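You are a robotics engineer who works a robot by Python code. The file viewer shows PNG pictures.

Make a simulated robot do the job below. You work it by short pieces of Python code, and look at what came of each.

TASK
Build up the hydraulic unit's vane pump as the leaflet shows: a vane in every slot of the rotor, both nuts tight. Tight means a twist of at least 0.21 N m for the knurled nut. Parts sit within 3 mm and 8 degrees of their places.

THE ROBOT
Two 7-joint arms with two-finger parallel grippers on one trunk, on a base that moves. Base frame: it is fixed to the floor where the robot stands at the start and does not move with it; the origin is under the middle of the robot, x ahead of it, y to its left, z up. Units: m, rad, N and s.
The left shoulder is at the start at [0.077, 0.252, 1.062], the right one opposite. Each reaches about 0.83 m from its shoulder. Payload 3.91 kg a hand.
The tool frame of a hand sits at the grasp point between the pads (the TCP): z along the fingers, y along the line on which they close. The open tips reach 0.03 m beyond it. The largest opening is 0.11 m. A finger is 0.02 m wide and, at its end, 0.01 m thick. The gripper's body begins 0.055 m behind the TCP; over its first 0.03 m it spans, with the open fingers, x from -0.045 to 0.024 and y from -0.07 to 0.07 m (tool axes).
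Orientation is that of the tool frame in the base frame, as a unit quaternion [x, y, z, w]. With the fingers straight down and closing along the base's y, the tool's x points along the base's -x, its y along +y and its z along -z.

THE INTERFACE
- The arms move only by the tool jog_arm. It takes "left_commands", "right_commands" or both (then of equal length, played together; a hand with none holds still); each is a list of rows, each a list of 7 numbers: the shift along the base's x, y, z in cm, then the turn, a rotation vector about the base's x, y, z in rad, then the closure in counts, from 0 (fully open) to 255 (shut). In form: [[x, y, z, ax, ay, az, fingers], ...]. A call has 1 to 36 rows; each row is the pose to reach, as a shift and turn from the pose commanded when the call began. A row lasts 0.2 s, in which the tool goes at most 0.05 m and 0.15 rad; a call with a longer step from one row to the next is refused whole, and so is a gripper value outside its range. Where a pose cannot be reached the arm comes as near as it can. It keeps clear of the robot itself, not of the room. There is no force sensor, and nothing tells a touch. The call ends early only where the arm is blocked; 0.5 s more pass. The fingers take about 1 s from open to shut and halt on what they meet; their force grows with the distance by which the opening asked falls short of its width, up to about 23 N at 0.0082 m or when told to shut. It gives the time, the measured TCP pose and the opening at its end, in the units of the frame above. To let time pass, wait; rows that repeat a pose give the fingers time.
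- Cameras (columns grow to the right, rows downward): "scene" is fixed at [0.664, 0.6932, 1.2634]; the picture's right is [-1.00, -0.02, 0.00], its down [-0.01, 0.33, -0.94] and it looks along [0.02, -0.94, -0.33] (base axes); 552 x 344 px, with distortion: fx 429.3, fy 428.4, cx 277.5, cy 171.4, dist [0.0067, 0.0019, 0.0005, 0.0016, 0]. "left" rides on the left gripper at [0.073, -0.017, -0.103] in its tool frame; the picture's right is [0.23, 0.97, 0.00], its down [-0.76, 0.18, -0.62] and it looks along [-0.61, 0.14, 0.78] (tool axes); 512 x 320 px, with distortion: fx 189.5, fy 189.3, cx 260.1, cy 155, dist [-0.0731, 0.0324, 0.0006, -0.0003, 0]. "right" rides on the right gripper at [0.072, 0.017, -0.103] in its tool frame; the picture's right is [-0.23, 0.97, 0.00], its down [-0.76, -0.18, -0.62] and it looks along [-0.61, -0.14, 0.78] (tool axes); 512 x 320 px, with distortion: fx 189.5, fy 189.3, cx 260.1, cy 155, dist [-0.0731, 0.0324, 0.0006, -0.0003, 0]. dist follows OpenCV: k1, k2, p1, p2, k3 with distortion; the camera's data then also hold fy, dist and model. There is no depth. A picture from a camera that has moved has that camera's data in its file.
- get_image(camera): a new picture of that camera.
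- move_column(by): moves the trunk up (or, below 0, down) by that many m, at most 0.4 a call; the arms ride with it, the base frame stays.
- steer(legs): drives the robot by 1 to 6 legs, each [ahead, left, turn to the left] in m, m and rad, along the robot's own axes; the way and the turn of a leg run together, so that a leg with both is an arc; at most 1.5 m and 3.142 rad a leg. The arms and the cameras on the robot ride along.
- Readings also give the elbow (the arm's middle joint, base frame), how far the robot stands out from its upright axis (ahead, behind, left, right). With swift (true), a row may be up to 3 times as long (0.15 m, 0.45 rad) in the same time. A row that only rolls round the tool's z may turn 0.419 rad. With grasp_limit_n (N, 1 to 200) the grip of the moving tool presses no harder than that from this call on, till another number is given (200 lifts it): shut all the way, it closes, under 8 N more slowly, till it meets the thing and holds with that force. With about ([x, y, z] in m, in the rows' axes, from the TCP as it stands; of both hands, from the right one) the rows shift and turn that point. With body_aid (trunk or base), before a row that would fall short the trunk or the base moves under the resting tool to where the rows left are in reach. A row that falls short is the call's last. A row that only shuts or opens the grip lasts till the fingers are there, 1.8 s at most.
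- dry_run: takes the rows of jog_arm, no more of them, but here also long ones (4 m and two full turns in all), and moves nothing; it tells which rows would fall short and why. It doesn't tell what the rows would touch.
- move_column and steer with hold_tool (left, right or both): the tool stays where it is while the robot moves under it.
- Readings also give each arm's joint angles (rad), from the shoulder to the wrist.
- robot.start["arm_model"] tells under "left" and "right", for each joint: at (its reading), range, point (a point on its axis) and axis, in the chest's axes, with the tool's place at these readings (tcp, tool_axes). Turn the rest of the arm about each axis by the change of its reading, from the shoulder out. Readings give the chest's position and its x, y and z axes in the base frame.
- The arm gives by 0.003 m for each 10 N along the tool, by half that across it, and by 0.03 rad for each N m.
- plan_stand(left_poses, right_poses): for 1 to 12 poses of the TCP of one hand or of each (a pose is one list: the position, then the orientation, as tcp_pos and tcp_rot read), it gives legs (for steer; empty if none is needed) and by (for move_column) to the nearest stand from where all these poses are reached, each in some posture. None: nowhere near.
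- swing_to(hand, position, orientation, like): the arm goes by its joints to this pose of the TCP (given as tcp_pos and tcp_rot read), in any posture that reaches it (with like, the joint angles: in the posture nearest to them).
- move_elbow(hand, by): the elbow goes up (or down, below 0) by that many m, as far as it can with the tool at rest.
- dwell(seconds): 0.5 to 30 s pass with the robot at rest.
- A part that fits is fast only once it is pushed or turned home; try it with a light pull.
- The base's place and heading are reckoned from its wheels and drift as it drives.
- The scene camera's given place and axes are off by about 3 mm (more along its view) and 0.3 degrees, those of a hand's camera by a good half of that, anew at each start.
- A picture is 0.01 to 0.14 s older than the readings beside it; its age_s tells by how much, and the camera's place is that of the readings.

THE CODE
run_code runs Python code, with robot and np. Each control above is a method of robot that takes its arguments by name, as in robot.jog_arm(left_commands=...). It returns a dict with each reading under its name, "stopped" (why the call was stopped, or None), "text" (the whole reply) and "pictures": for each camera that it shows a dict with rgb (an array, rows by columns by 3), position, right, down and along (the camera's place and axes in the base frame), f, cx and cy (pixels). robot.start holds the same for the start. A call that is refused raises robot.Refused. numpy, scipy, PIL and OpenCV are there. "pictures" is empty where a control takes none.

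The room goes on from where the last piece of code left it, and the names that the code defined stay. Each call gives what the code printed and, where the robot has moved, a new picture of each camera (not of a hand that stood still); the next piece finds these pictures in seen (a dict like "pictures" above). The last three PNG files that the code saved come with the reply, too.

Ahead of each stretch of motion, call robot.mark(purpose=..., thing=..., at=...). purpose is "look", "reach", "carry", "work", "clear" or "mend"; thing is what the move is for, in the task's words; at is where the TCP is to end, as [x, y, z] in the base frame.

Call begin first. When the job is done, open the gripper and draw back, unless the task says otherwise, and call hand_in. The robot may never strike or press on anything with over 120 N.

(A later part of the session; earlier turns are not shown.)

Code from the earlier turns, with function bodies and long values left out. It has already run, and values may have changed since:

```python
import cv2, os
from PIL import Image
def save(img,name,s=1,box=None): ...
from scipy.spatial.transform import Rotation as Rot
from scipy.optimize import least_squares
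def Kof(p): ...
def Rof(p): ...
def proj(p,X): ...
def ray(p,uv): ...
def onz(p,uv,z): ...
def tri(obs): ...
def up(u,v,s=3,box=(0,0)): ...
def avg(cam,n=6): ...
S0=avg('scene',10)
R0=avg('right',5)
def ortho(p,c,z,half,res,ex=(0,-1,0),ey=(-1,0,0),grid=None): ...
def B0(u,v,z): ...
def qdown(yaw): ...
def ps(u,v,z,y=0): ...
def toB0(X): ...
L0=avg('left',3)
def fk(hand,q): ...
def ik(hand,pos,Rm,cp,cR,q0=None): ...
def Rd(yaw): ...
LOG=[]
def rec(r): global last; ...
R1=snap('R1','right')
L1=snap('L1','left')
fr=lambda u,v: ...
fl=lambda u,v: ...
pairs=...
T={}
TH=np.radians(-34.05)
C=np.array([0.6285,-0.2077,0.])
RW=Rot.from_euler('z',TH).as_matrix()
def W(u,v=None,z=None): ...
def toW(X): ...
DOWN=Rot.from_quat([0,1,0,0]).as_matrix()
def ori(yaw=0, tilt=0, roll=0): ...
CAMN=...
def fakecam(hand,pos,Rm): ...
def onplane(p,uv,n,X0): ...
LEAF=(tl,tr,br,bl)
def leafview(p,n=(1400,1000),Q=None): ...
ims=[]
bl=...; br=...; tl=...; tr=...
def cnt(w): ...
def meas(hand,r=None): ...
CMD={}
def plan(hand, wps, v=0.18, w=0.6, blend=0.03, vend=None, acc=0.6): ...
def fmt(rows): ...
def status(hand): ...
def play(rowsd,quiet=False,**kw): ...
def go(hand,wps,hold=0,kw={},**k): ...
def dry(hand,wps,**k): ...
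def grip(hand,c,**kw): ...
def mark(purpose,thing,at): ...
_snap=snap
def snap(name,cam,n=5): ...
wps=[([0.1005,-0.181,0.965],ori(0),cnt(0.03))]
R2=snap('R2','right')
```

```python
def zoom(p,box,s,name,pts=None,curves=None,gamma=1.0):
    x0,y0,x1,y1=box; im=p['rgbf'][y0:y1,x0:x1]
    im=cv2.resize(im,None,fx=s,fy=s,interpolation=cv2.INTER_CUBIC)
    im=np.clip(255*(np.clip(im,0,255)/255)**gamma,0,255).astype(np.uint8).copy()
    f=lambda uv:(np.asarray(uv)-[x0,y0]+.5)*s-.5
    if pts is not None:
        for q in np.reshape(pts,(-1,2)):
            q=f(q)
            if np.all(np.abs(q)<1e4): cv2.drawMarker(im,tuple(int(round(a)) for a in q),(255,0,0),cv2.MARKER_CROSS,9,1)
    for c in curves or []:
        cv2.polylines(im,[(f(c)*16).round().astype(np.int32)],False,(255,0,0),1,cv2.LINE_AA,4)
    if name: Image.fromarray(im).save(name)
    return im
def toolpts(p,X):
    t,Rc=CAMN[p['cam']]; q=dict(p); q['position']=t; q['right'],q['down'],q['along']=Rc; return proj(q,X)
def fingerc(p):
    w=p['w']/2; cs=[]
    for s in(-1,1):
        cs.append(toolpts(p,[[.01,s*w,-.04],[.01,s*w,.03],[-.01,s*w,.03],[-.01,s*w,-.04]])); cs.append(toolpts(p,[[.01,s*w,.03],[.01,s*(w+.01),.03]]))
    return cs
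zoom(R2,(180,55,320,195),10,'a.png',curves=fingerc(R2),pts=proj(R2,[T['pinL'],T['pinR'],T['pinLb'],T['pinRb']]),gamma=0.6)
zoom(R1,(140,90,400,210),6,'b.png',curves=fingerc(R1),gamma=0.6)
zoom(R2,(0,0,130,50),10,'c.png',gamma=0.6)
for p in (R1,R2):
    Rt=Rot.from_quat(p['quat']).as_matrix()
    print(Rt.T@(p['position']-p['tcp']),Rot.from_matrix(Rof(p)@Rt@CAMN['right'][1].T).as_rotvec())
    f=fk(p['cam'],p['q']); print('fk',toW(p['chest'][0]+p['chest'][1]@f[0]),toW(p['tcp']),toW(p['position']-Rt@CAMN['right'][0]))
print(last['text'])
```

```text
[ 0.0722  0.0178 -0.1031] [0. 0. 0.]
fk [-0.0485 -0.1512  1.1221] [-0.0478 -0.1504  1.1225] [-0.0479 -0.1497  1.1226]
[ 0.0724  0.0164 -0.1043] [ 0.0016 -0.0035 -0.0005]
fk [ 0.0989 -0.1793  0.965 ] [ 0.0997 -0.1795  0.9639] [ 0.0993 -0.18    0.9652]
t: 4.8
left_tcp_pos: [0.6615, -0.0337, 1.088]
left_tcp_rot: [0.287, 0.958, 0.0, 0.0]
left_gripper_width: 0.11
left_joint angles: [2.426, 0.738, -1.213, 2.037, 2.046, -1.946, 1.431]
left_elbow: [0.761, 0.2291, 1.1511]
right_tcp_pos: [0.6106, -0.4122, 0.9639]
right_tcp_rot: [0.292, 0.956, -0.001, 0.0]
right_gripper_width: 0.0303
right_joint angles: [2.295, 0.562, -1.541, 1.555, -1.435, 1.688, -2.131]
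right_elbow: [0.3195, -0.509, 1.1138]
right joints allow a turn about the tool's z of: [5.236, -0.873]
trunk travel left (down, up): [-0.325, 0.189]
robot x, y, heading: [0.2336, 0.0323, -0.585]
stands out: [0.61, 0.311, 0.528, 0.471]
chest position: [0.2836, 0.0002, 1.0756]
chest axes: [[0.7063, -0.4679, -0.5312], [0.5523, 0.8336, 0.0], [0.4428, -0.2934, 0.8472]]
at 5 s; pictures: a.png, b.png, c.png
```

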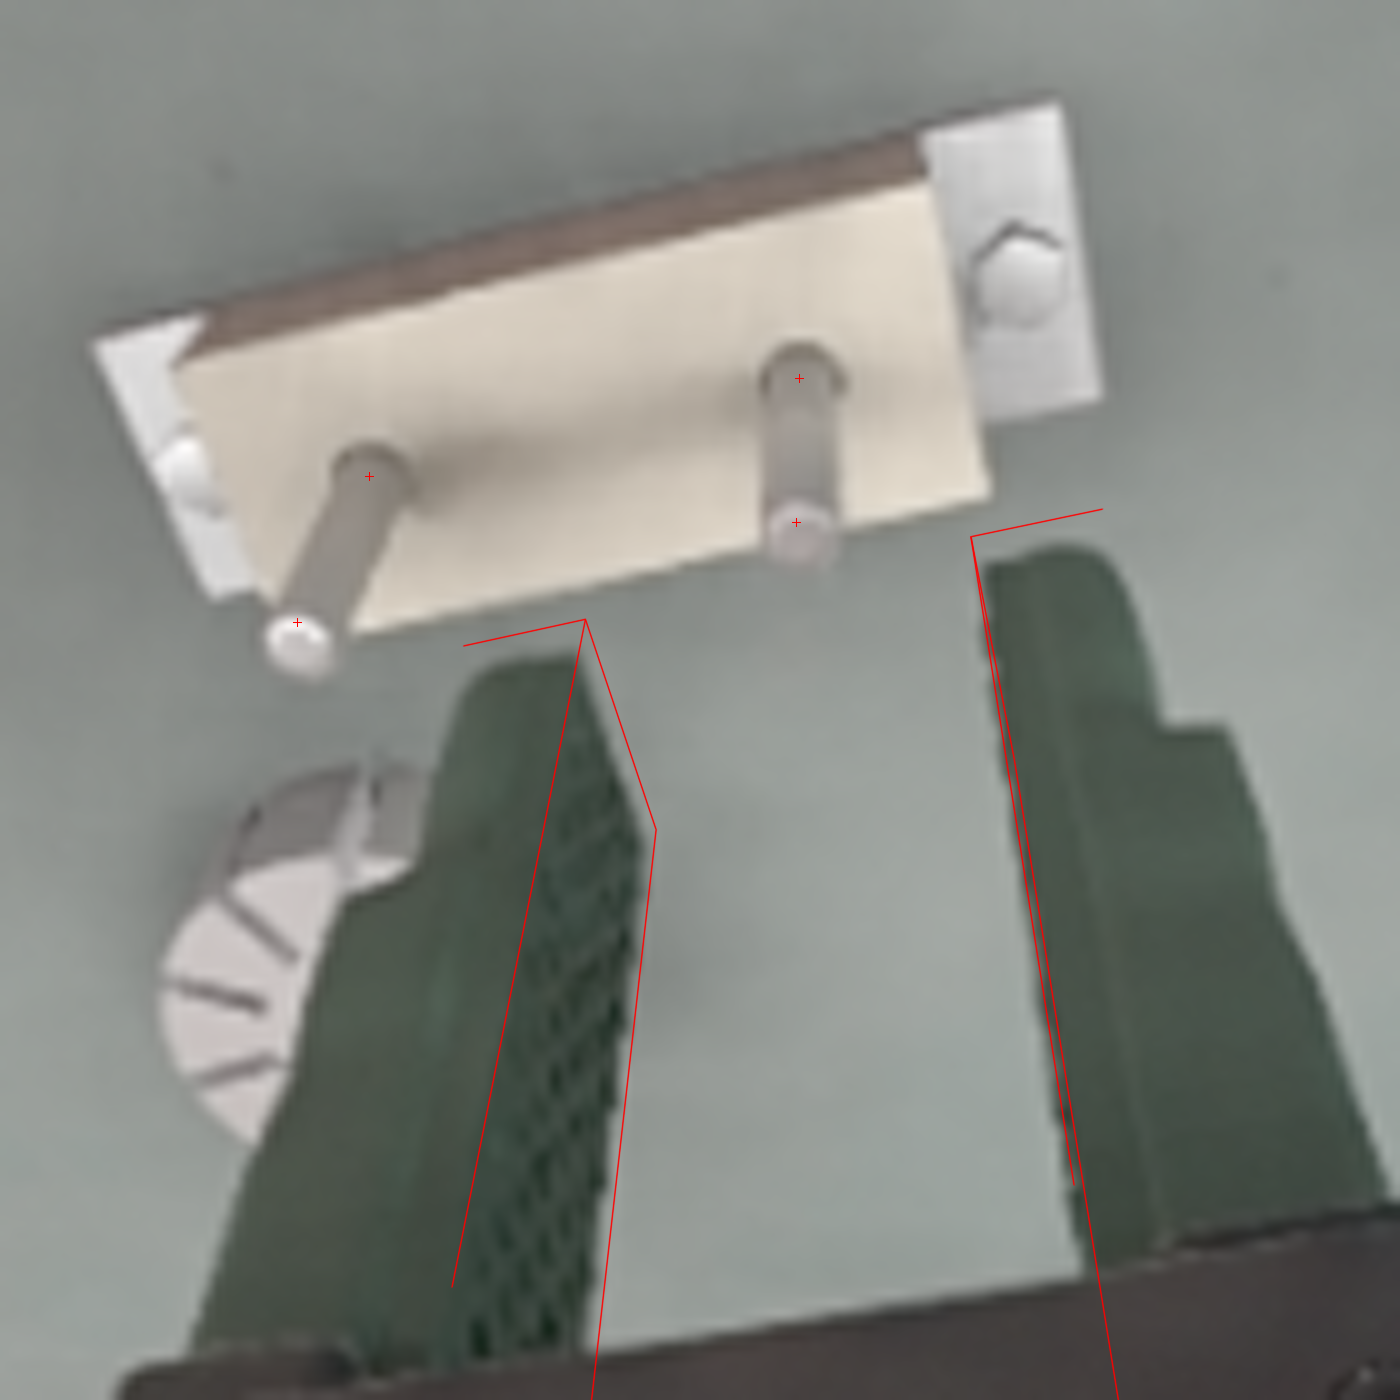

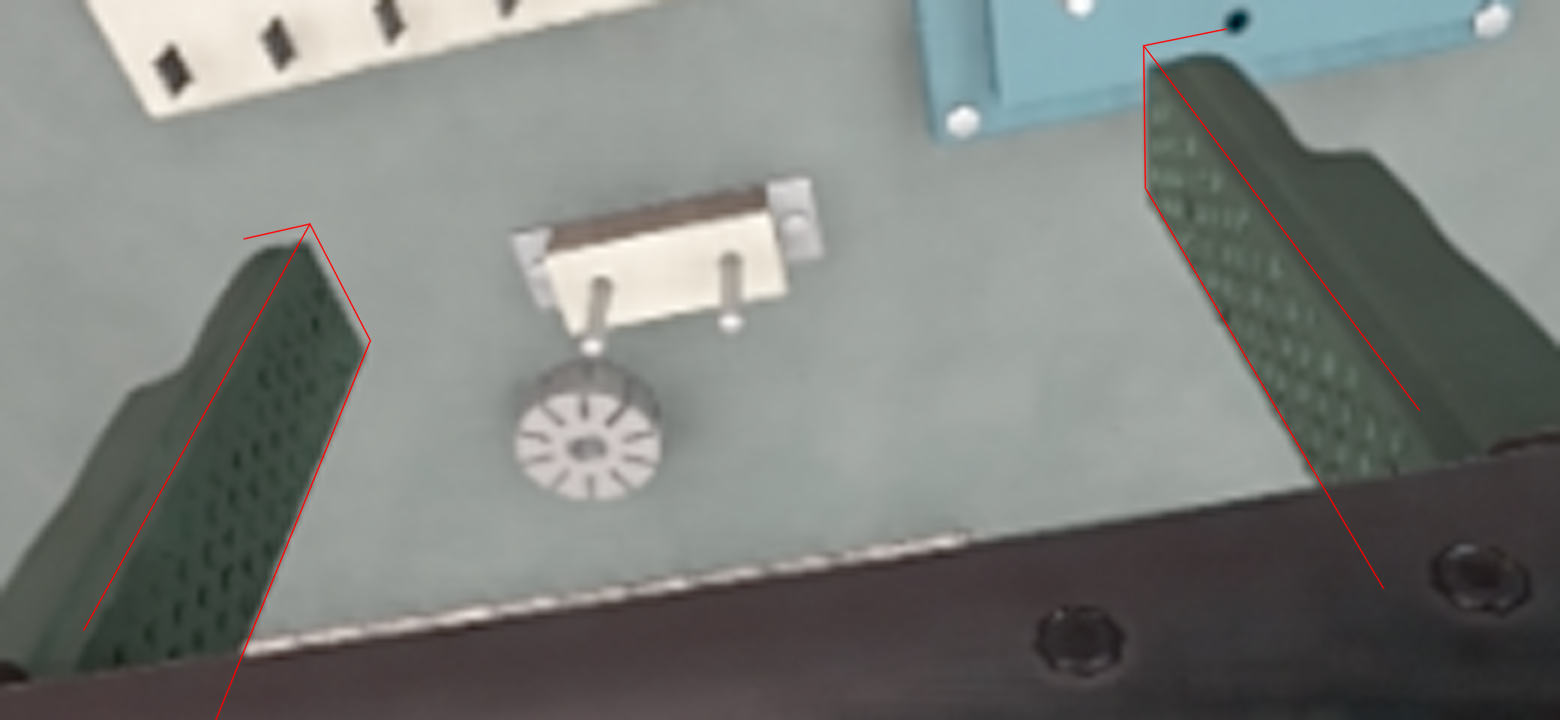

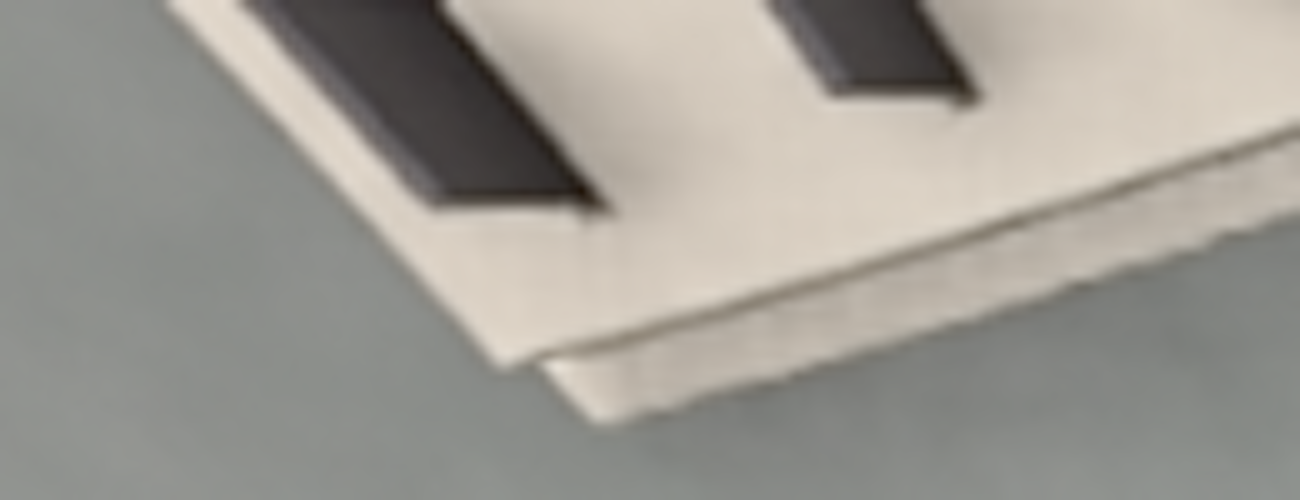

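```python
from scipy.ndimage import map_coordinates
def samp(img,uv):
    return np.stack([map_coordinates(img[...,c],[uv[...,1],uv[...,0]],order=3,mode='nearest',prefilter=False) for c in range(img.shape[2])],-1)
from scipy.ndimage import spline_filter
def coef(p):
    if 'coef' not in p: p['coef']=np.stack([spline_filter(p['rgbf'][...,c].astype(float),3,mode='nearest') for c in range(3)],-1)
    return p['coef']
def findedge(p,uv,nrm,rng=2.0,pol=0,wts=None,minc=4):
    s=np.arange(-rng-.5,rng+.501,0.1)
    prof=samp(coef(p),uv[:,None,:]+s[None,:,None]*nrm[:,None,:])
    g=(prof[:,10:]-prof[:,:-10]); sm=s[5:-5]
    if wts is not None: m=g@np.asarray(wts,float); m=m*pol if pol else np.abs(m)
    elif pol: m=pol*g.mean(-1)
    else: m=np.linalg.norm(g,axis=-1)/1.732
    i=m.argmax(1); ok=(i>0)&(i<len(sm)-1); i=np.clip(i,1,len(sm)-2); j=np.arange(len(i))
    a,b,c=m[j,i-1],m[j,i],m[j,i+1]; off=sm[i]+0.1*np.clip(0.5*(a-c)/np.minimum(a-2*b+c,-1e-9),-1,1)
    H_,W_=p['rgb'].shape[:2]
    ok&=(b>minc)&(uv[:,0]>3)&(uv[:,0]<W_-4)&(uv[:,1]>3)&(uv[:,1]<H_-4)
    return uv+off[:,None]*nrm,ok,b
def normals(uv):
    t=np.gradient(uv,axis=0); t/=np.linalg.norm(t,axis=1,keepdims=True)+1e-12; return np.stack([t[:,1],-t[:,0]],1)
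def edgefit(model,x0,prior=None,rngs=(3,2,1.2,1.0),fs=0.25,verbose=True):
    # model(x)-> list of (picture, uv curve, options)
    x=np.array(x0,float)
    for rng in rngs:
        ob=[]
        for p,uv,o in model(x):
            n=normals(uv); e,ok,b=findedge(p,uv,n,rng,o.get('pol',0),o.get('wts'),o.get('minc',4))
            if 'mask' in o: ok&=o['mask']
            ob.append((e,n,ok,o.get('w',1.)))
        def res(x,pr=True):
            r=[w*((uv-e)*n).sum(1)[ok] for (p,uv,o),(e,n,ok,w) in zip(model(x),ob)]
            if prior is not None and pr: r.append(np.asarray(prior(x))*0.25)
            return np.concatenate(r)
        def loss(z):
            N=sum(o[2].sum() for o in ob); rho=np.stack([np.log1p(z),1/(1+z),-1/(1+z)**2]); rho[0,N:]=z[N:]; rho[1,N:]=1; rho[2,N:]=0; return rho
        r=least_squares(res,x,loss=loss,f_scale=max(fs,rng/4),x_scale='jac'); x=r.x
    e=res(x,False); J=r.jac; sd=np.sqrt(np.diag(np.linalg.pinv(J.T@J)))*max(1.48*np.median(np.abs(e)),0.1)
    if verbose: print('n',len(e),'of',sum(len(o[2]) for o in ob),'med err px',np.median(np.abs(e)).round(3),'rms',e.std().round(3))
    edgefit.ob=ob; edgefit.sd=sd
    return x
def seg(a,b,n=12): return np.linspace(np.array(a,float),np.array(b,float),n)
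def camtool(hand,t,rv=(0,0,0)):
    q={k:R1[k] for k in('f','fy','cx','cy','dist')}; q['position']=np.array(t); q['right'],q['down'],q['along']=CAMN[hand][1]@Rot.from_rotvec(rv).as_matrix(); return q
# mean nominal mount rotation from all readings so far
def meanmount(ps): return Rot.from_matrix([Rof(p)@Rot.from_quat(p['quat']).as_matrix() for p in ps]).mean().as_matrix()
R0['quat']=np.array(robot.start['right_tcp_rot']);L0['quat']=np.array(robot.start['left_tcp_rot'])
Mi=np.diag([1,-1,1.]); Mc=np.diag([-1,1,1.])
ms=[Rof(p)@Rot.from_quat(p['quat']).as_matrix() for p in (R0,R1,R2)]+[Mc@Rof(p)@Rot.from_quat(p['quat']).as_matrix()@Mi for p in (L0,L1)]
mm=Rot.from_matrix(ms).mean().as_matrix(); print(mm)
CAMN['right']=(CAMN['right'][0],mm); CAMN['left']=(CAMN['left'][0],Mc@mm@Mi)
def fingermodel(x,ps):
    out=[]
    for p in ps:
        q=camtool(p['cam'],x[:3]*1e-3); hw=x[3]*1e-3; w=p['w']/2+x[4]*1e-3
        for s in(-1,1):
            out.append((p,proj(q,seg([hw,s*(w+.001),.03],[hw,s*(w+.005),.03],8)),{}))
            if abs(s*w-q['position'][1])>0.015 :
                out.append((p,proj(q,seg([hw-.002,s*w,.03],[-hw+.002,s*w,.03],12)),{}))
                out.append((p,proj(q,seg([-hw,s*w,.027],[-hw,s*w,-0.005],20)),{}))
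    return out
x=edgefit(lambda x:fingermodel(x,[R1,R2]),[73,17,-103,9,0],rngs=(4,3,2,1.2));print(x,edgefit.sd); XF={'right':x}
zoom(R2,(200,90,320,195),8,'a.png',curves=[c for p,c,o in fingermodel(x,[R2])],gamma=0.6)
zoom(R1,(140,90,400,210),6,'b.png',curves=[c for p,c,o in fingermodel(x,[R1])],gamma=0.6)
```

```text
[[-0.227   0.9739 -0.0002]
 [-0.7618 -0.1776 -0.623 ]
 [-0.6068 -0.1413  0.7822]]
n 128 of 128 med err px 0.077 rms 0.146
[  73.8819   17.4171 -102.764     9.613     0.6662] [0.0576 0.0123 0.1057 0.023  0.0359]
at 5 s; pictures: a.png, b.png
```

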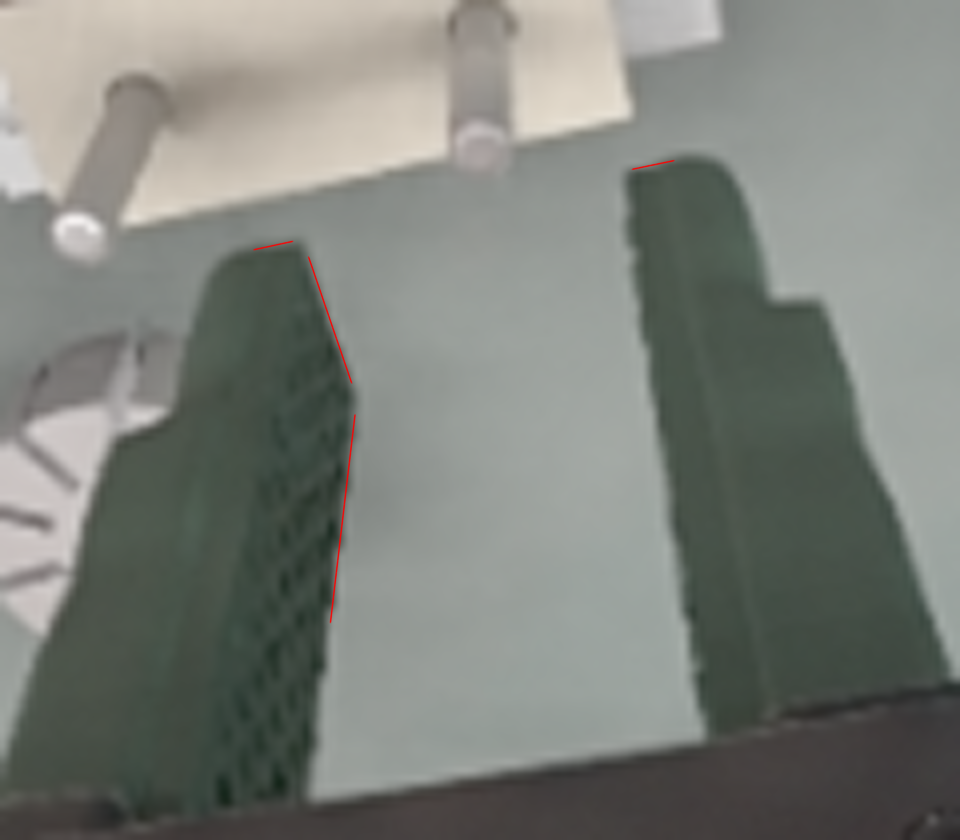

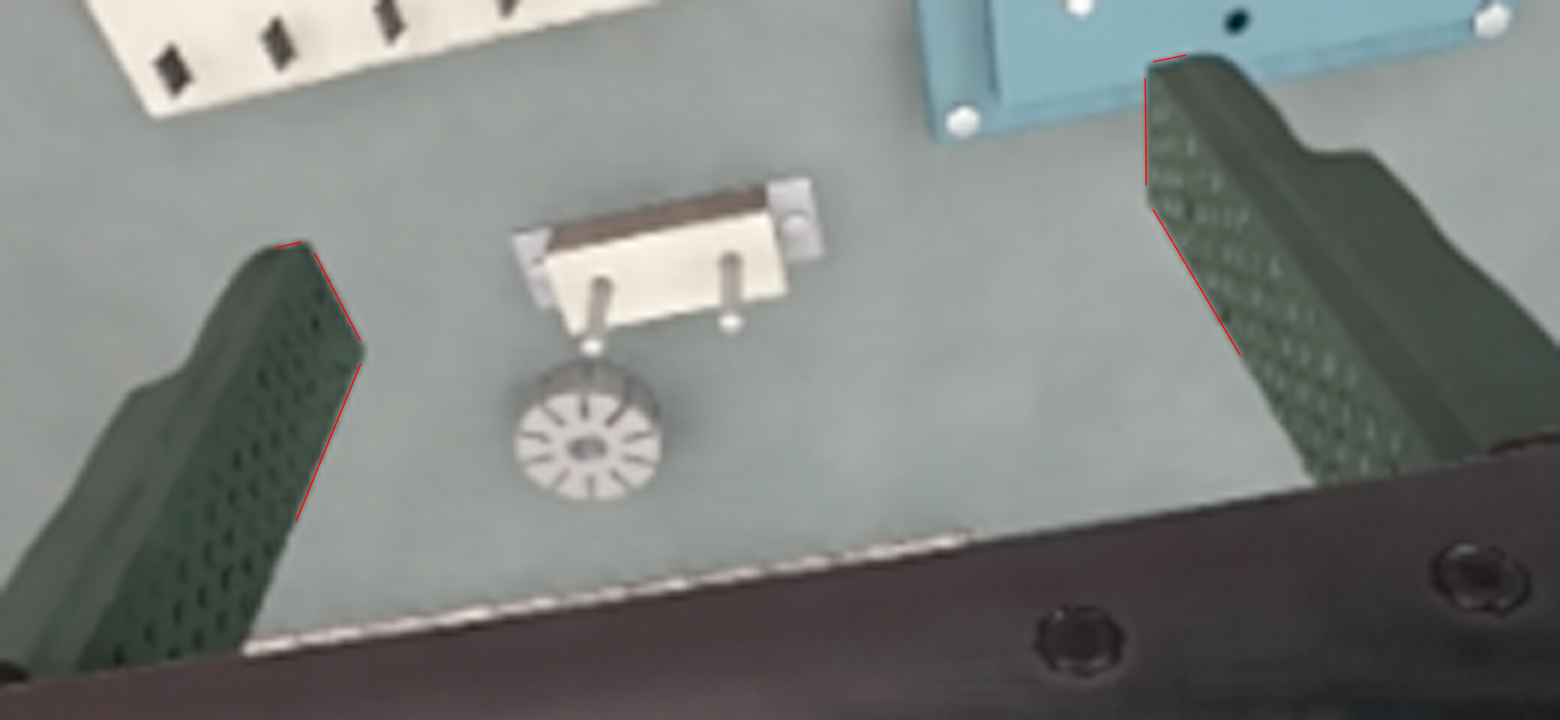

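```python
HE={'right':np.r_[XF['right'][:3],0,0,0.],'left':np.array([73,-17,-103,0,0,0.])}   # mm, mrad
NOMT={'right':np.array([0.0724,0.0168,-0.1035]),'left':np.array([0.0724,-0.0168,-0.1035])}
def toolmeas(p):
    h=p['cam']; R1_=Rot.from_quat(p['quat']).as_matrix(); R2_=Rof(p).T@CAMN[h][1]
    Rm=Rot.from_matrix([R1_,R2_]).mean().as_matrix()
    pos=(p['tcp']+p['position']-Rm@NOMT[h])/2
    return toW(pos),RW.T@Rm
def camW(p,d=None,he=None):
    # camera in the bench frame; d: correction of the tool pose (mm, mrad)
    if 'tm' not in p: p['tm']=toolmeas(p)
    pos,Rm=p['tm']; d=p.get('d',np.zeros(6)) if d is None else d; he=HE[p['cam']] if he is None else he
    pos=pos+d[:3]*1e-3; Rm=Rot.from_rotvec(d[3:]*1e-3).as_matrix()@Rm
    q={k:p[k] for k in('f','fy','cx','cy','dist')}; q['position']=pos+Rm@he[:3]*1e-3
    q['right'],q['down'],q['along']=q['R']=CAMN[p['cam']][1]@Rot.from_rotvec(he[3:]*1e-3).as_matrix()@Rm.T
    q['tool']=(pos,Rm); return q
_Rof=Rof
def Rof(p): return p['R'] if 'R' in p else _Rof(p)
c1=camW(R1);c2=camW(R2)
print('top',onz(c1,[fr(1030,290),fr(1603,155),fr(1060,645)],0.868))
print('base',onz(c1,[fr(937,225),fr(1677,45),fr(997,685),fr(1572,583)],0.853))
f2=lambda u,v:up(u,v,10,(180,55))
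for n,a,b in [('c1',(606,795),(173,367)),('c2',(829,752),(930,178)),('c3',(847,833),(990,495)),('fl1',(868,717),(1060,102)),('fl2',(883,795),(1103,398)),('fl3',(571,771),(92,343)),('pinL',(790,861),(800,537)),('pinR',(652,885),(300,645)),('pinLb',(790,802),(802,381)),('pinRb',(660,826),(372,478))]:
    print(n,*tri([(c1,fr(*a)),(c2,f2(*b))]))
for n,a,b in [('boltBR',(1022,660),(1033,105)),('topBR',(1060,645),(1085,70)),('baseBR',(997,685),(997,143)),('rack',(771,527),(600,-5))]:
    print(n,*tri([(c1,fr(*a)),(c2,up(*b))]))
```

```text
top [[-0.055  -0.077   0.868 ]
 [-0.0562  0.0764  0.868 ]
 [ 0.0552 -0.0772  0.868 ]]
base [[-0.0745 -0.099   0.853 ]
 [-0.0746  0.0984  0.853 ]
 [ 0.0734 -0.0983  0.853 ]
 [ 0.0758  0.1017  0.853 ]]
c1 [ 0.081 -0.246  0.864] [-0.0683  0.0571  0.0334 -0.0282]
c2 [ 0.0801 -0.1618  0.8656] [-0.1713 -0.0152  0.0809  0.0066]
c3 [ 0.1149 -0.1617  0.867 ] [-0.1286 -0.0279  0.0637  0.0133]
fl1 [ 0.0814 -0.1462  0.8431] [-0.061  -0.0125  0.0302  0.0059]
fl2 [ 0.116  -0.1462  0.8437] [-0.0133 -0.0045  0.0069  0.0023]
fl3 [ 0.083  -0.2653  0.8373] [-0.3593  0.3252  0.1862 -0.1703]
pinL [ 0.1001 -0.18    0.9006] [ 0.1045 -0.0076 -0.0472  0.0038]
pinR [ 0.1001 -0.2306  0.9   ] [-0.1107  0.1152  0.0511 -0.0537]
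pinLb [ 0.0981 -0.1795  0.8654] [ 0.0912 -0.005  -0.0444  0.0027]
pinRb [ 0.0986 -0.2297  0.8635] [ 0.2034 -0.1398 -0.1011  0.0703]
boltBR [ 0.062  -0.0892  0.8605] [ 0.1082  0.0638 -0.0494 -0.0287]
topBR [ 0.0545 -0.0775  0.8691] [-0.0358 -0.0237  0.0157  0.0103]
baseBR [ 0.0718 -0.0988  0.8553] [-0.1878 -0.1041  0.0885  0.0482]
rack [ 0.0052 -0.2055  0.8492] [-19.1275   5.9956   8.4692  -2.7196]
at 5 s; pictures: none, as the robot has not moved
```

```python
def off(p): return toW(p['cmd'][0])-camW(p)['tool'][0]
c2=camW(R2)
a=onz(c2,f2(802,381),0.863); b=onz(c2,f2(800,537),0.901); print(a,b,off(R2))
tg=np.r_[(a[:2]+b[:2])/2,0.907]+off(R2)
mark('reach','first dowel pin',tg)
go('right',[(tg,ori(0),cnt(0.018))],v=0.1)
R3a=snap('R3a','right',3)
grip('right',255)
R3=snap('R3','right')
save(np.hstack([zoom(p,(215,70,305,195),8,None,gamma=0.6) for p in (R3a,R3)]),'a.png')
```

```text
[ 0.0989 -0.1796  0.863 ] [ 0.0999 -0.18    0.901 ] [ 0.0008 -0.0014  0.0007]
right t 6.6 tcpW [ 0.0995 -0.1824  0.9072] meas-cmd mm [-0.7 -1.2 -0.5] rot mrad [-1.3 -2.5 -2.4] w 0.0185 q [2.203, 0.579, -1.576, 1.592, -1.513, 1.604, -2.117] 
right t 7.2 tcpW [ 0.0994 -0.1818  0.9075] meas-cmd mm [-0.7 -0.6 -0.2] rot mrad [ 0.6 -1.9 -2.4] w 0.0066 q [2.203, 0.578, -1.576, 1.592, -1.513, 1.602, -2.117]
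at 7 s; pictures: scene, right, a.png
```

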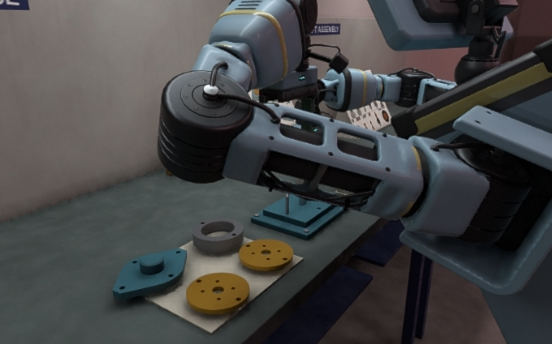

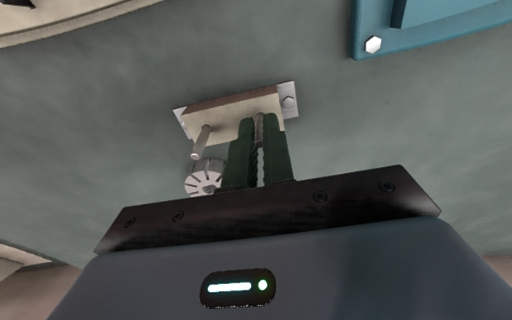

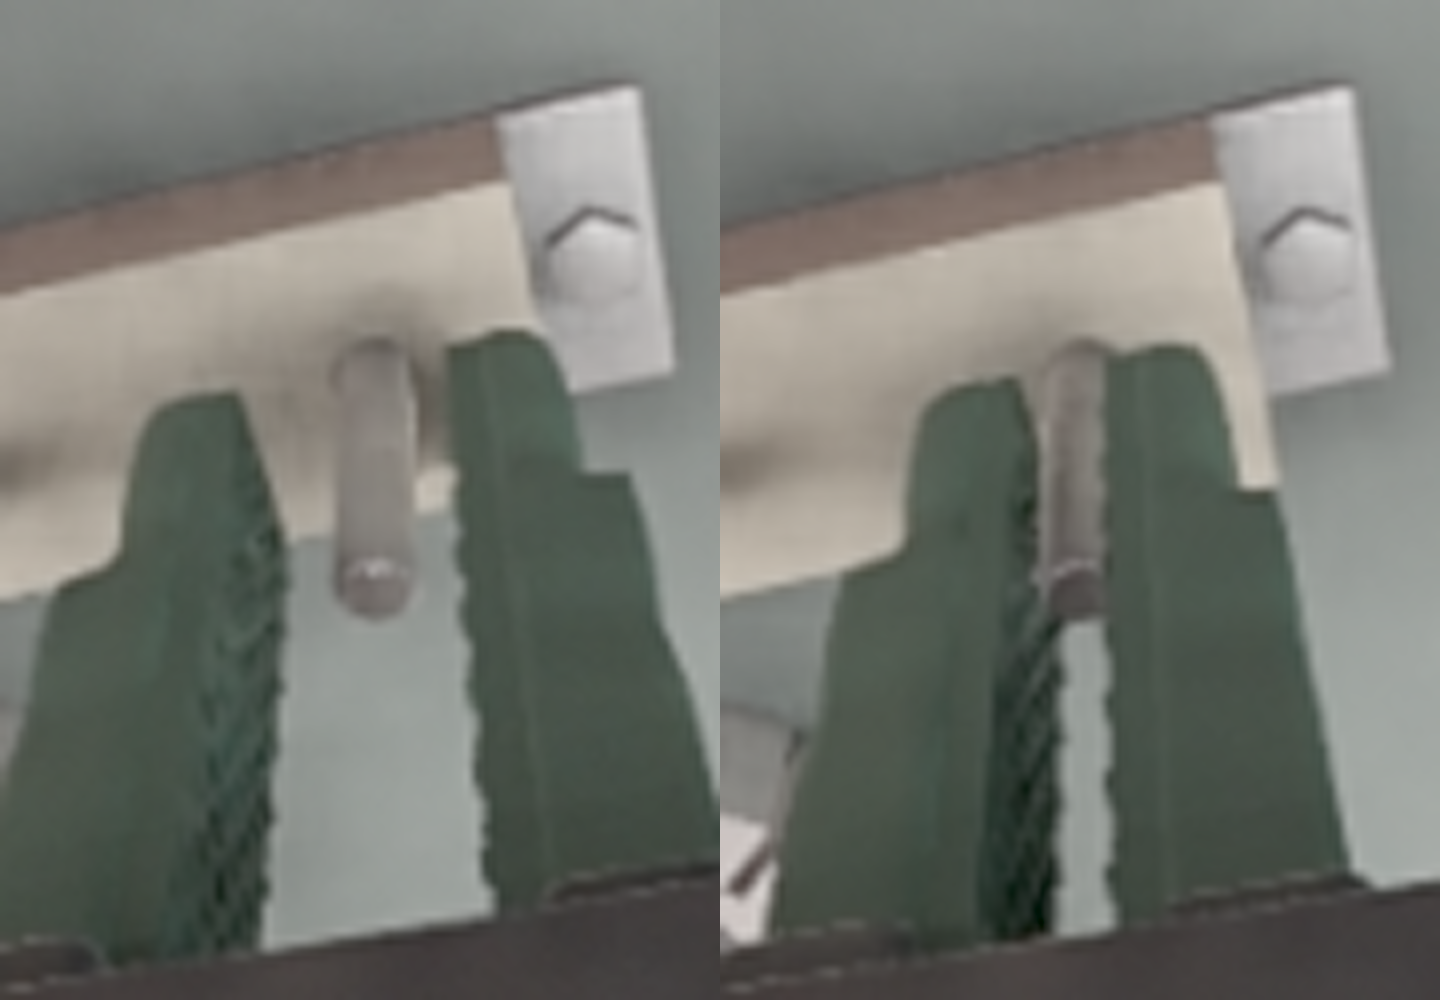

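```python
cl=camW(L1); f3=lambda u,v:up(u,v,7,(220,20))
s0=dict(S0); s0['position']=toW(S0['position']); s0['right'],s0['down'],s0['along']=s0['R']=_Rof(S0)@RW
for n,a,b in [('p1',(471,426),(798,756)),('p1F',(527,244),(855,777)),('p1B',(421,584),(743,737)),('p2',(988,532),(654,869)),('p2F',(1080,369),(715,898)),('p2B',(904,676),(596,843)),('ringF',(404,719),(702,704)),('ringB',(320,958),(607,669)),('coverR',(641,914),(534,757))]:
    X,e=tri([(cl,f3(*a)),(s0,up(*b))]); T[n]=X; print(n,X,e.round(2))
c=toW(CMD['right'][0])
rr=plan('right',[([c[0],c[1],0.925],None,None,0.06),([c[0],c[1],0.968],None,None,0.12),([0.046,-0.02,0.968],None,None),([0.0422,0,0.948],None,None,0.08)],acc=0.4)
rl=plan('left',[([T['p1'][0],T['p1'][1],0.955],ori(-5),0)],v=0.1)
print(len(rr),len(rl),robot.dry_run(right_commands=fmt(rr))['text'],robot.dry_run(left_commands=fmt(rl))['text'])
mark('carry','first dowel pin',[0.0422,0,0.925])
play({'right':rr,'left':rl})
R4=snap('R4','right');L4=snap('L4','left');S4=snap('S4','scene')
zoom(R4,(130,0,420,200),5,'a.png',gamma=0.7);zoom(L4,(0,0,220,200),6,'b.png',gamma=0.7)
```

```text
p1 [-0.0573  0.2128  0.866 ] [0.05 0.26 0.28 0.1 ]
p1F [-0.0989  0.2122  0.8655] [0.05 0.2  0.25 0.06]
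p1B [-0.015   0.2134  0.8656] [0.09 0.47 0.45 0.22]
p2 [-0.0653  0.35    0.8658] [0.04 0.23 0.18 0.1 ]
p2F [-0.107   0.35    0.8652] [0.03 0.17 0.15 0.06]
p2B [-0.0228  0.35    0.8652] [0.04 0.25 0.18 0.12]
ringF [0.0157 0.2168 0.8811] [0.04 0.25 0.23 0.14]
ringB [0.0998 0.2161 0.8813] [0.06 0.46 0.33 0.28]
coverR [0.0693 0.3101 0.8687] [0.05 0.4  0.26 0.22]
12 10 every row is in reach every row is in reach
right t 10.1 tcpW [0.0415 0.     0.9485] meas-cmd mm [-0.7  0.   0.5] rot mrad [ 0.6 -1.9 -2.4] w 0.0065 q [2.297, 0.157, -1.55, 1.499, -1.415, 1.628, -1.78] 
left t 10.1 tcpW [-0.0576  0.2125  0.9544] meas-cmd mm [-0.3 -0.3 -0.6] rot mrad [-3.9 -1.   0.7] w 0.11 q [2.276, 0.977, -1.445, 2.218, 1.784, -1.712, 1.168]
at 10 s; pictures: scene, right, left, a.png, b.png
```

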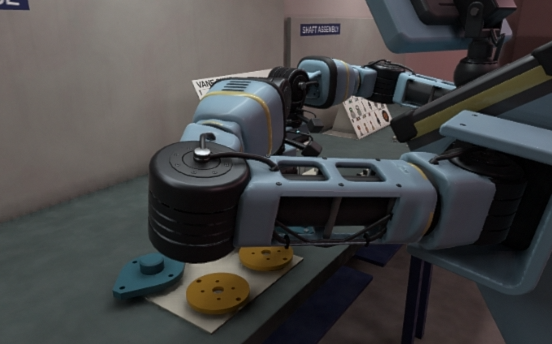

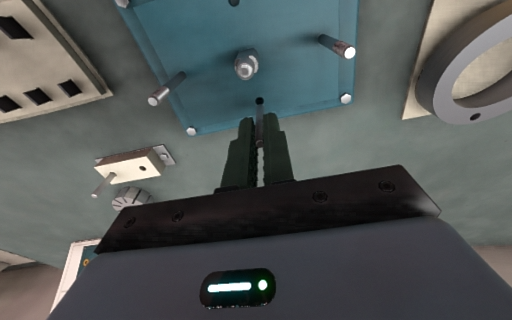

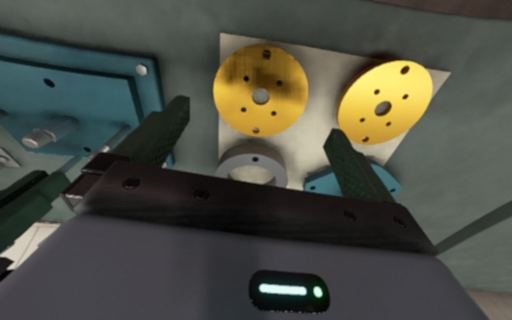

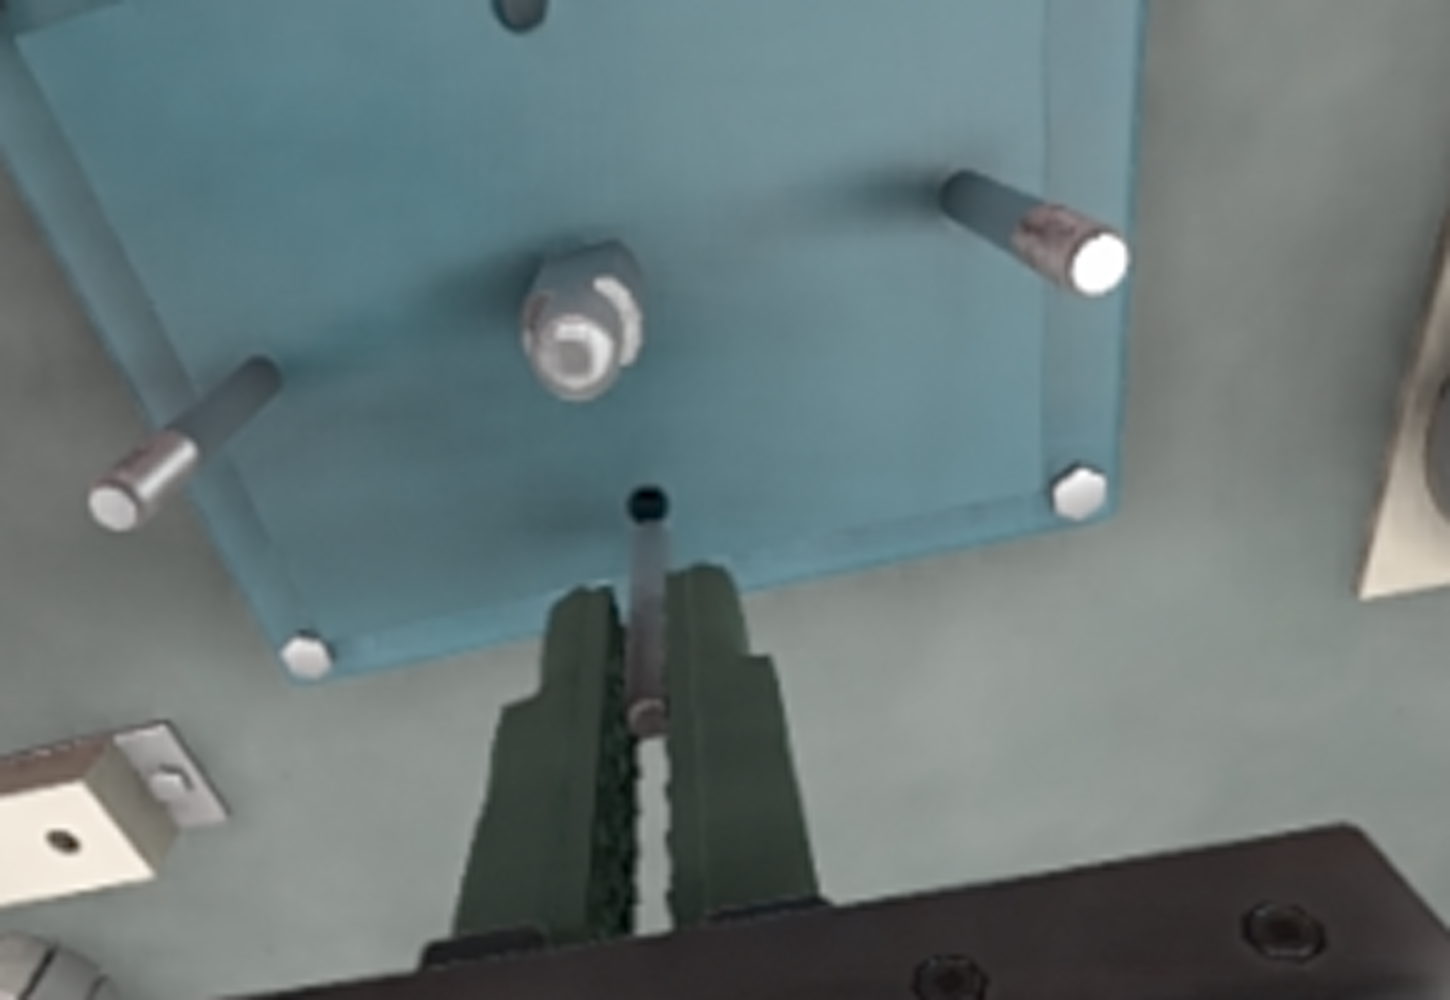

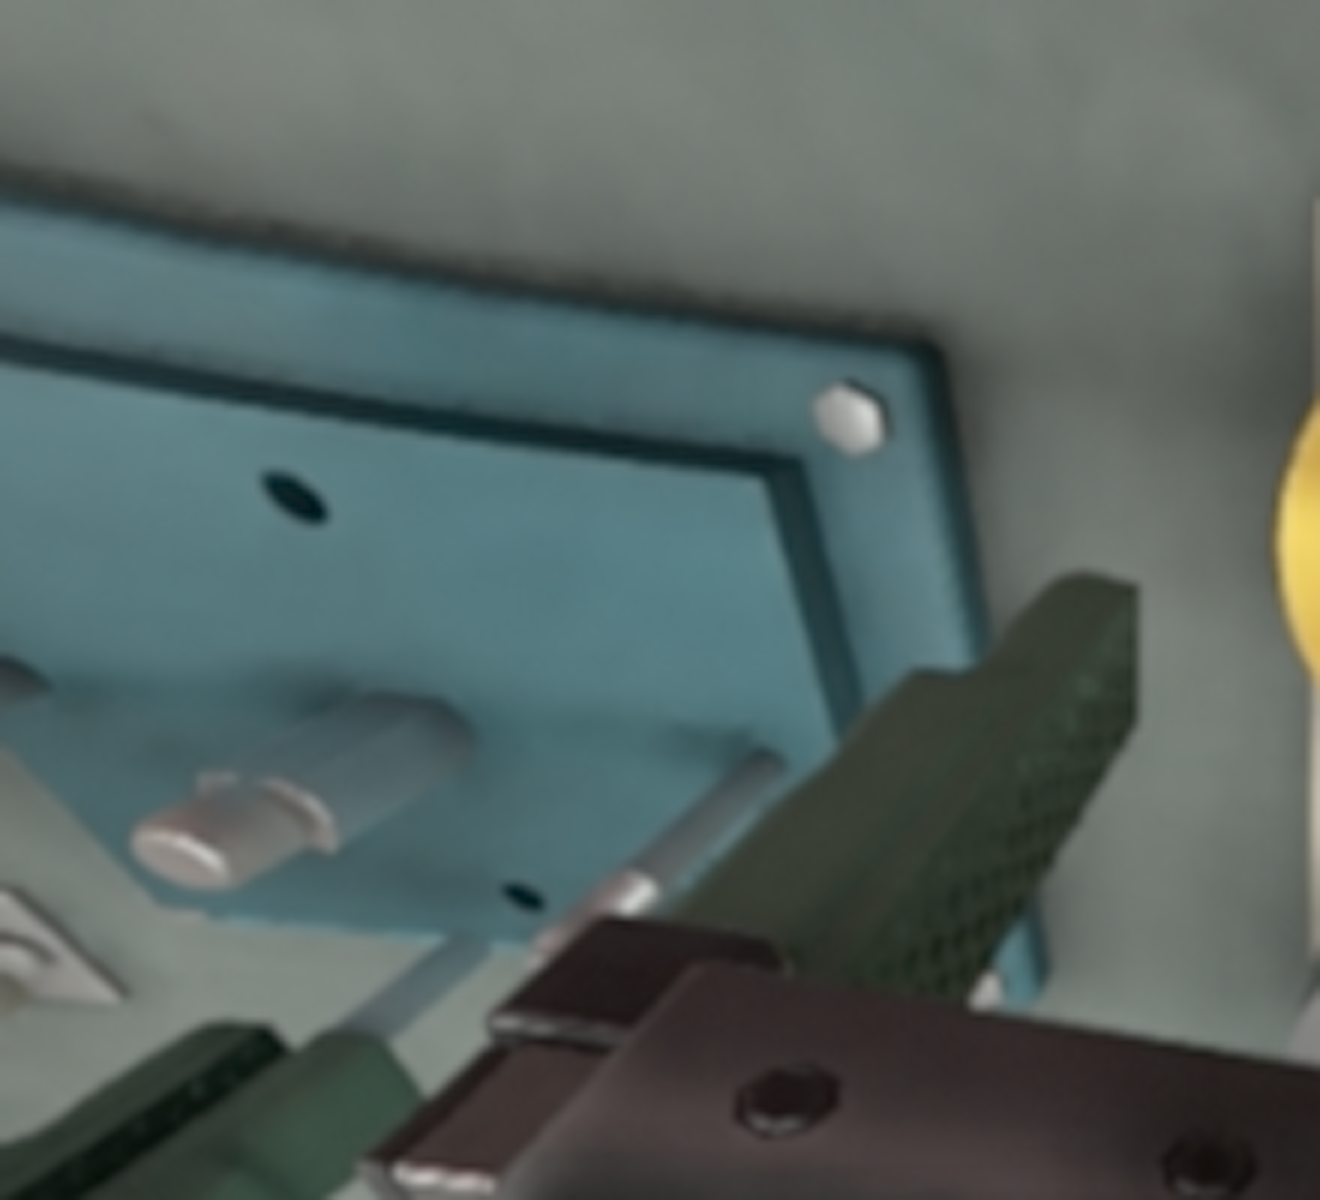

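```python
def circ(c,r,a0=0,a1=360,n=24):
    a=np.radians(np.linspace(a0,a1,n,endpoint=(a1-a0)<360)); return np.asarray(c,float)+np.stack([r*np.cos(a),r*np.sin(a),0*a],1)
def cyl(q,A,B,r,n=12):
    A=np.asarray(A,float);B=np.asarray(B,float); m=np.cross(B-A,A-q['position']); m/=np.linalg.norm(m)
    return [proj(q,seg(A+s*r*m,B+s*r*m,n)) for s in(-1,1)]
def polymask(uv,polys):
    ok=np.ones(len(uv),bool)
    for pl in polys:
        pl=np.float32(pl); ok&=np.array([cv2.pointPolygonTest(pl,(float(a),float(b)),True)<-2.5 for a,b in uv])
    return ok
BODY={'right':[(123,206),(401,163),(443,210),(512,300),(512,320),(45,320),(93,252)],'left':[(100,152),(360,196),(405,200),(440,252),(512,320),(0,320),(0,280),(60,205),(58,192),(82,166)]}
def handpolys(p):
    h=p['cam']; q=camtool(h,HE[h][:3]*1e-3,HE[h][3:]*1e-3); w=p['w']/2; out=[BODY[h]]
    for s in(-1,1):
        X=[[x,s*(w+y),z] for x in(-.0105,.0105) for y,z in((0,.03),(.0105,.03),(.0165,.008),(.021,-.05),(0,-.05))]
        out.append(cv2.convexHull(np.float32(toolpts_(q,X)))[:,0])
    return out
toolpts_=proj
HN=['hx','hy','yaw','z1','a1','b1','rh','rr','rs','sr','z0','a0','b0','zb']
H0=np.array([0,0,0,869,55,77,42.2,3.8,64.6,3.2,855,73,99,842.])
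def hT(h,X):
    X=np.asarray(X,float)*1e-3; c,s=np.cos(h[2]*1e-3),np.sin(h[2]*1e-3)
    return np.stack([c*X[...,0]-s*X[...,1]+h[0]*1e-3,s*X[...,0]+c*X[...,1]+h[1]*1e-3,X[...,2]],-1)
def housing(q,h,skip=()):
    hx,hy,yaw,z1,a1,b1,rh,rr,rs,sr,z0,a0,b0,zb=h; out={}
    for n,s in(('holeF',-1),('holeB',1)): out[n]=proj(q,hT(h,circ([s*rh,0,z1],rr,n=16)))
    for n,s in(('topF',-1),('topB',1)): out[n]=proj(q,hT(h,seg([s*a1,-b1+4,z1],[s*a1,b1-4,z1],30)))
    for n,s in(('topR',-1),('topL',1)): out[n]=proj(q,hT(h,seg([-a1+4,s*b1,z1],[a1-4,s*b1,z1],24)))
    for n,s in(('studR',-1),('studL',1)):
        out[n+'1'],out[n+'2']=cyl(q,hT(h,[0,s*rs,z1+4]),hT(h,[0,s*rs,z1+36]),sr*1e-3)
    cq=q['position']*1e3
    if cq[0]<a0: out['baseB']=proj(q,hT(h,seg([a0,-b0+6,z0],[a0,b0-6,z0],30)))
    if cq[1]>-b0: out['baseR']=proj(q,hT(h,seg([-a0+6,-b0,z0],[a0-6,-b0,z0],24)))
    if cq[1]<b0: out['baseL']=proj(q,hT(h,seg([-a0+6,b0,z0],[a0-6,b0,z0],24)))
    return {k:v for k,v in out.items() if not any(k.startswith(s) for s in skip)}
def viewcurves(p,q,h,skip=None):
    cs=housing(q,h,p.get('skip',()) if skip is None else skip)
    if 'hm' not in p: p['hm']={}
    out=[]
    for k,uv in cs.items():
        if k not in p['hm']: p['hm'][k]=polymask(uv,handpolys(p)+p.get('occ',[]))
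        out.append((p,uv,{'mask':p['hm'][k],'minc':2.0,'name':k,'w':1.5 if k.startswith('hole') else 1}))
    return out
R4['skip']=('holeB','holeF'); L4['skip']=('topB','topR','baseB','baseR','studR'); 
views=[R1,R2,R3a,R4,L1,L4]
R4['skip']=('holeF',)
def unpack(x): return x[:14],{'right':x[14:20],'left':x[20:26]},x[26:].reshape(-1,6)
def gmodel(x):
    h,he,D=unpack(x); out=[]
    for p,d in zip(views,D): out+=viewcurves(p,camW(p,d,he[p['cam']]),h)
    return out
HEP={'right':(np.r_[XF['right'][:3],0,0,0],np.array([.6,.6,.8,3,3,3])),'left':(np.array([72.4,-16.8,-103.5,0,0,0]),np.array([1.7,1.7,1.7,3,3,3]))}
def gprior(x):
    h,he,D=unpack(x)
    return np.r_[(D/[.4,.4,.4,1.2,1.2,1.2]).ravel(),(he['right']-HEP['right'][0])/HEP['right'][1],(he['left']-HEP['left'][0])/HEP['left'][1],(h-H0)/10]
x0=np.r_[H0,HE['right'],HE['left'],np.zeros(6*len(views))]
x=edgefit(gmodel,x0,gprior,rngs=(2.5,2,1.5,1.0)); h,he,D=unpack(x)
print(dict(zip(HN,h.round(2)))); print(edgefit.sd[:26].round(2)); print(he); print(D.round(2))
def showfit(cs,p,box,s,name,**k): return zoom(p,box,s,name,curves=[c for pp,c,o in cs if pp is p],pts=np.vstack([e[ok] for (pp,c,o),(e,n,ok,w) in zip(cs,edgefit.ob) if pp is p]),**k)
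cs=gmodel(x); showfit(cs,R4,(110,0,380,160),5,'a.png',gamma=.7); showfit(cs,L4,(0,30,190,180),6,'b.png',gamma=.7); showfit(cs,R1,(280,0,420,120),8,'c.png')
```

```text
n 673 of 1328 med err px 0.107 rms 0.239
{'hx': np.float64(-1.43), 'hy': np.float64(-0.38), 'yaw': np.float64(2.79), 'z1': np.float64(869.31), 'a1': np.float64(56.0), 'b1': np.float64(77.57), 'rh': np.float64(41.91), 'rr': np.float64(3.98), 'rs': np.float64(63.93), 'sr': np.float64(3.66), 'z0': np.float64(854.9), 'a0': np.float64(71.91), 'b0': np.float64(97.29), 'zb': np.float64(842.0)}
[0.41 0.43 1.04 0.54 0.06 0.09 0.06 0.03 0.08 0.02 0.62 0.14 0.19 6.35 0.36 0.36 0.46 0.82 0.85 1.03 0.54 0.59 0.58 1.11 1.02 1.16]
{'right': array([  74.1855,   17.7741, -103.1178,   -2.1229,    0.1246,    0.2352]), 'left': array([  69.9674,  -18.9453, -101.8866,    1.9404,   -1.0481,   -0.1727])}
[[-0.23 -0.15  0.07  0.27  0.44 -0.41]
 [ 0.16  0.1   0.06  0.02 -0.09  0.38]
 [-0.06  0.25  0.18  0.23  0.01  0.12]
 [-0.   -0.04 -0.23 -1.   -0.44 -0.15]
 [-0.26 -0.12  0.31 -0.57  0.9  -0.27]
 [ 0.4  -0.03 -0.4   0.94 -0.75  0.34]]
at 10 s; pictures: a.png, b.png, c.png
```

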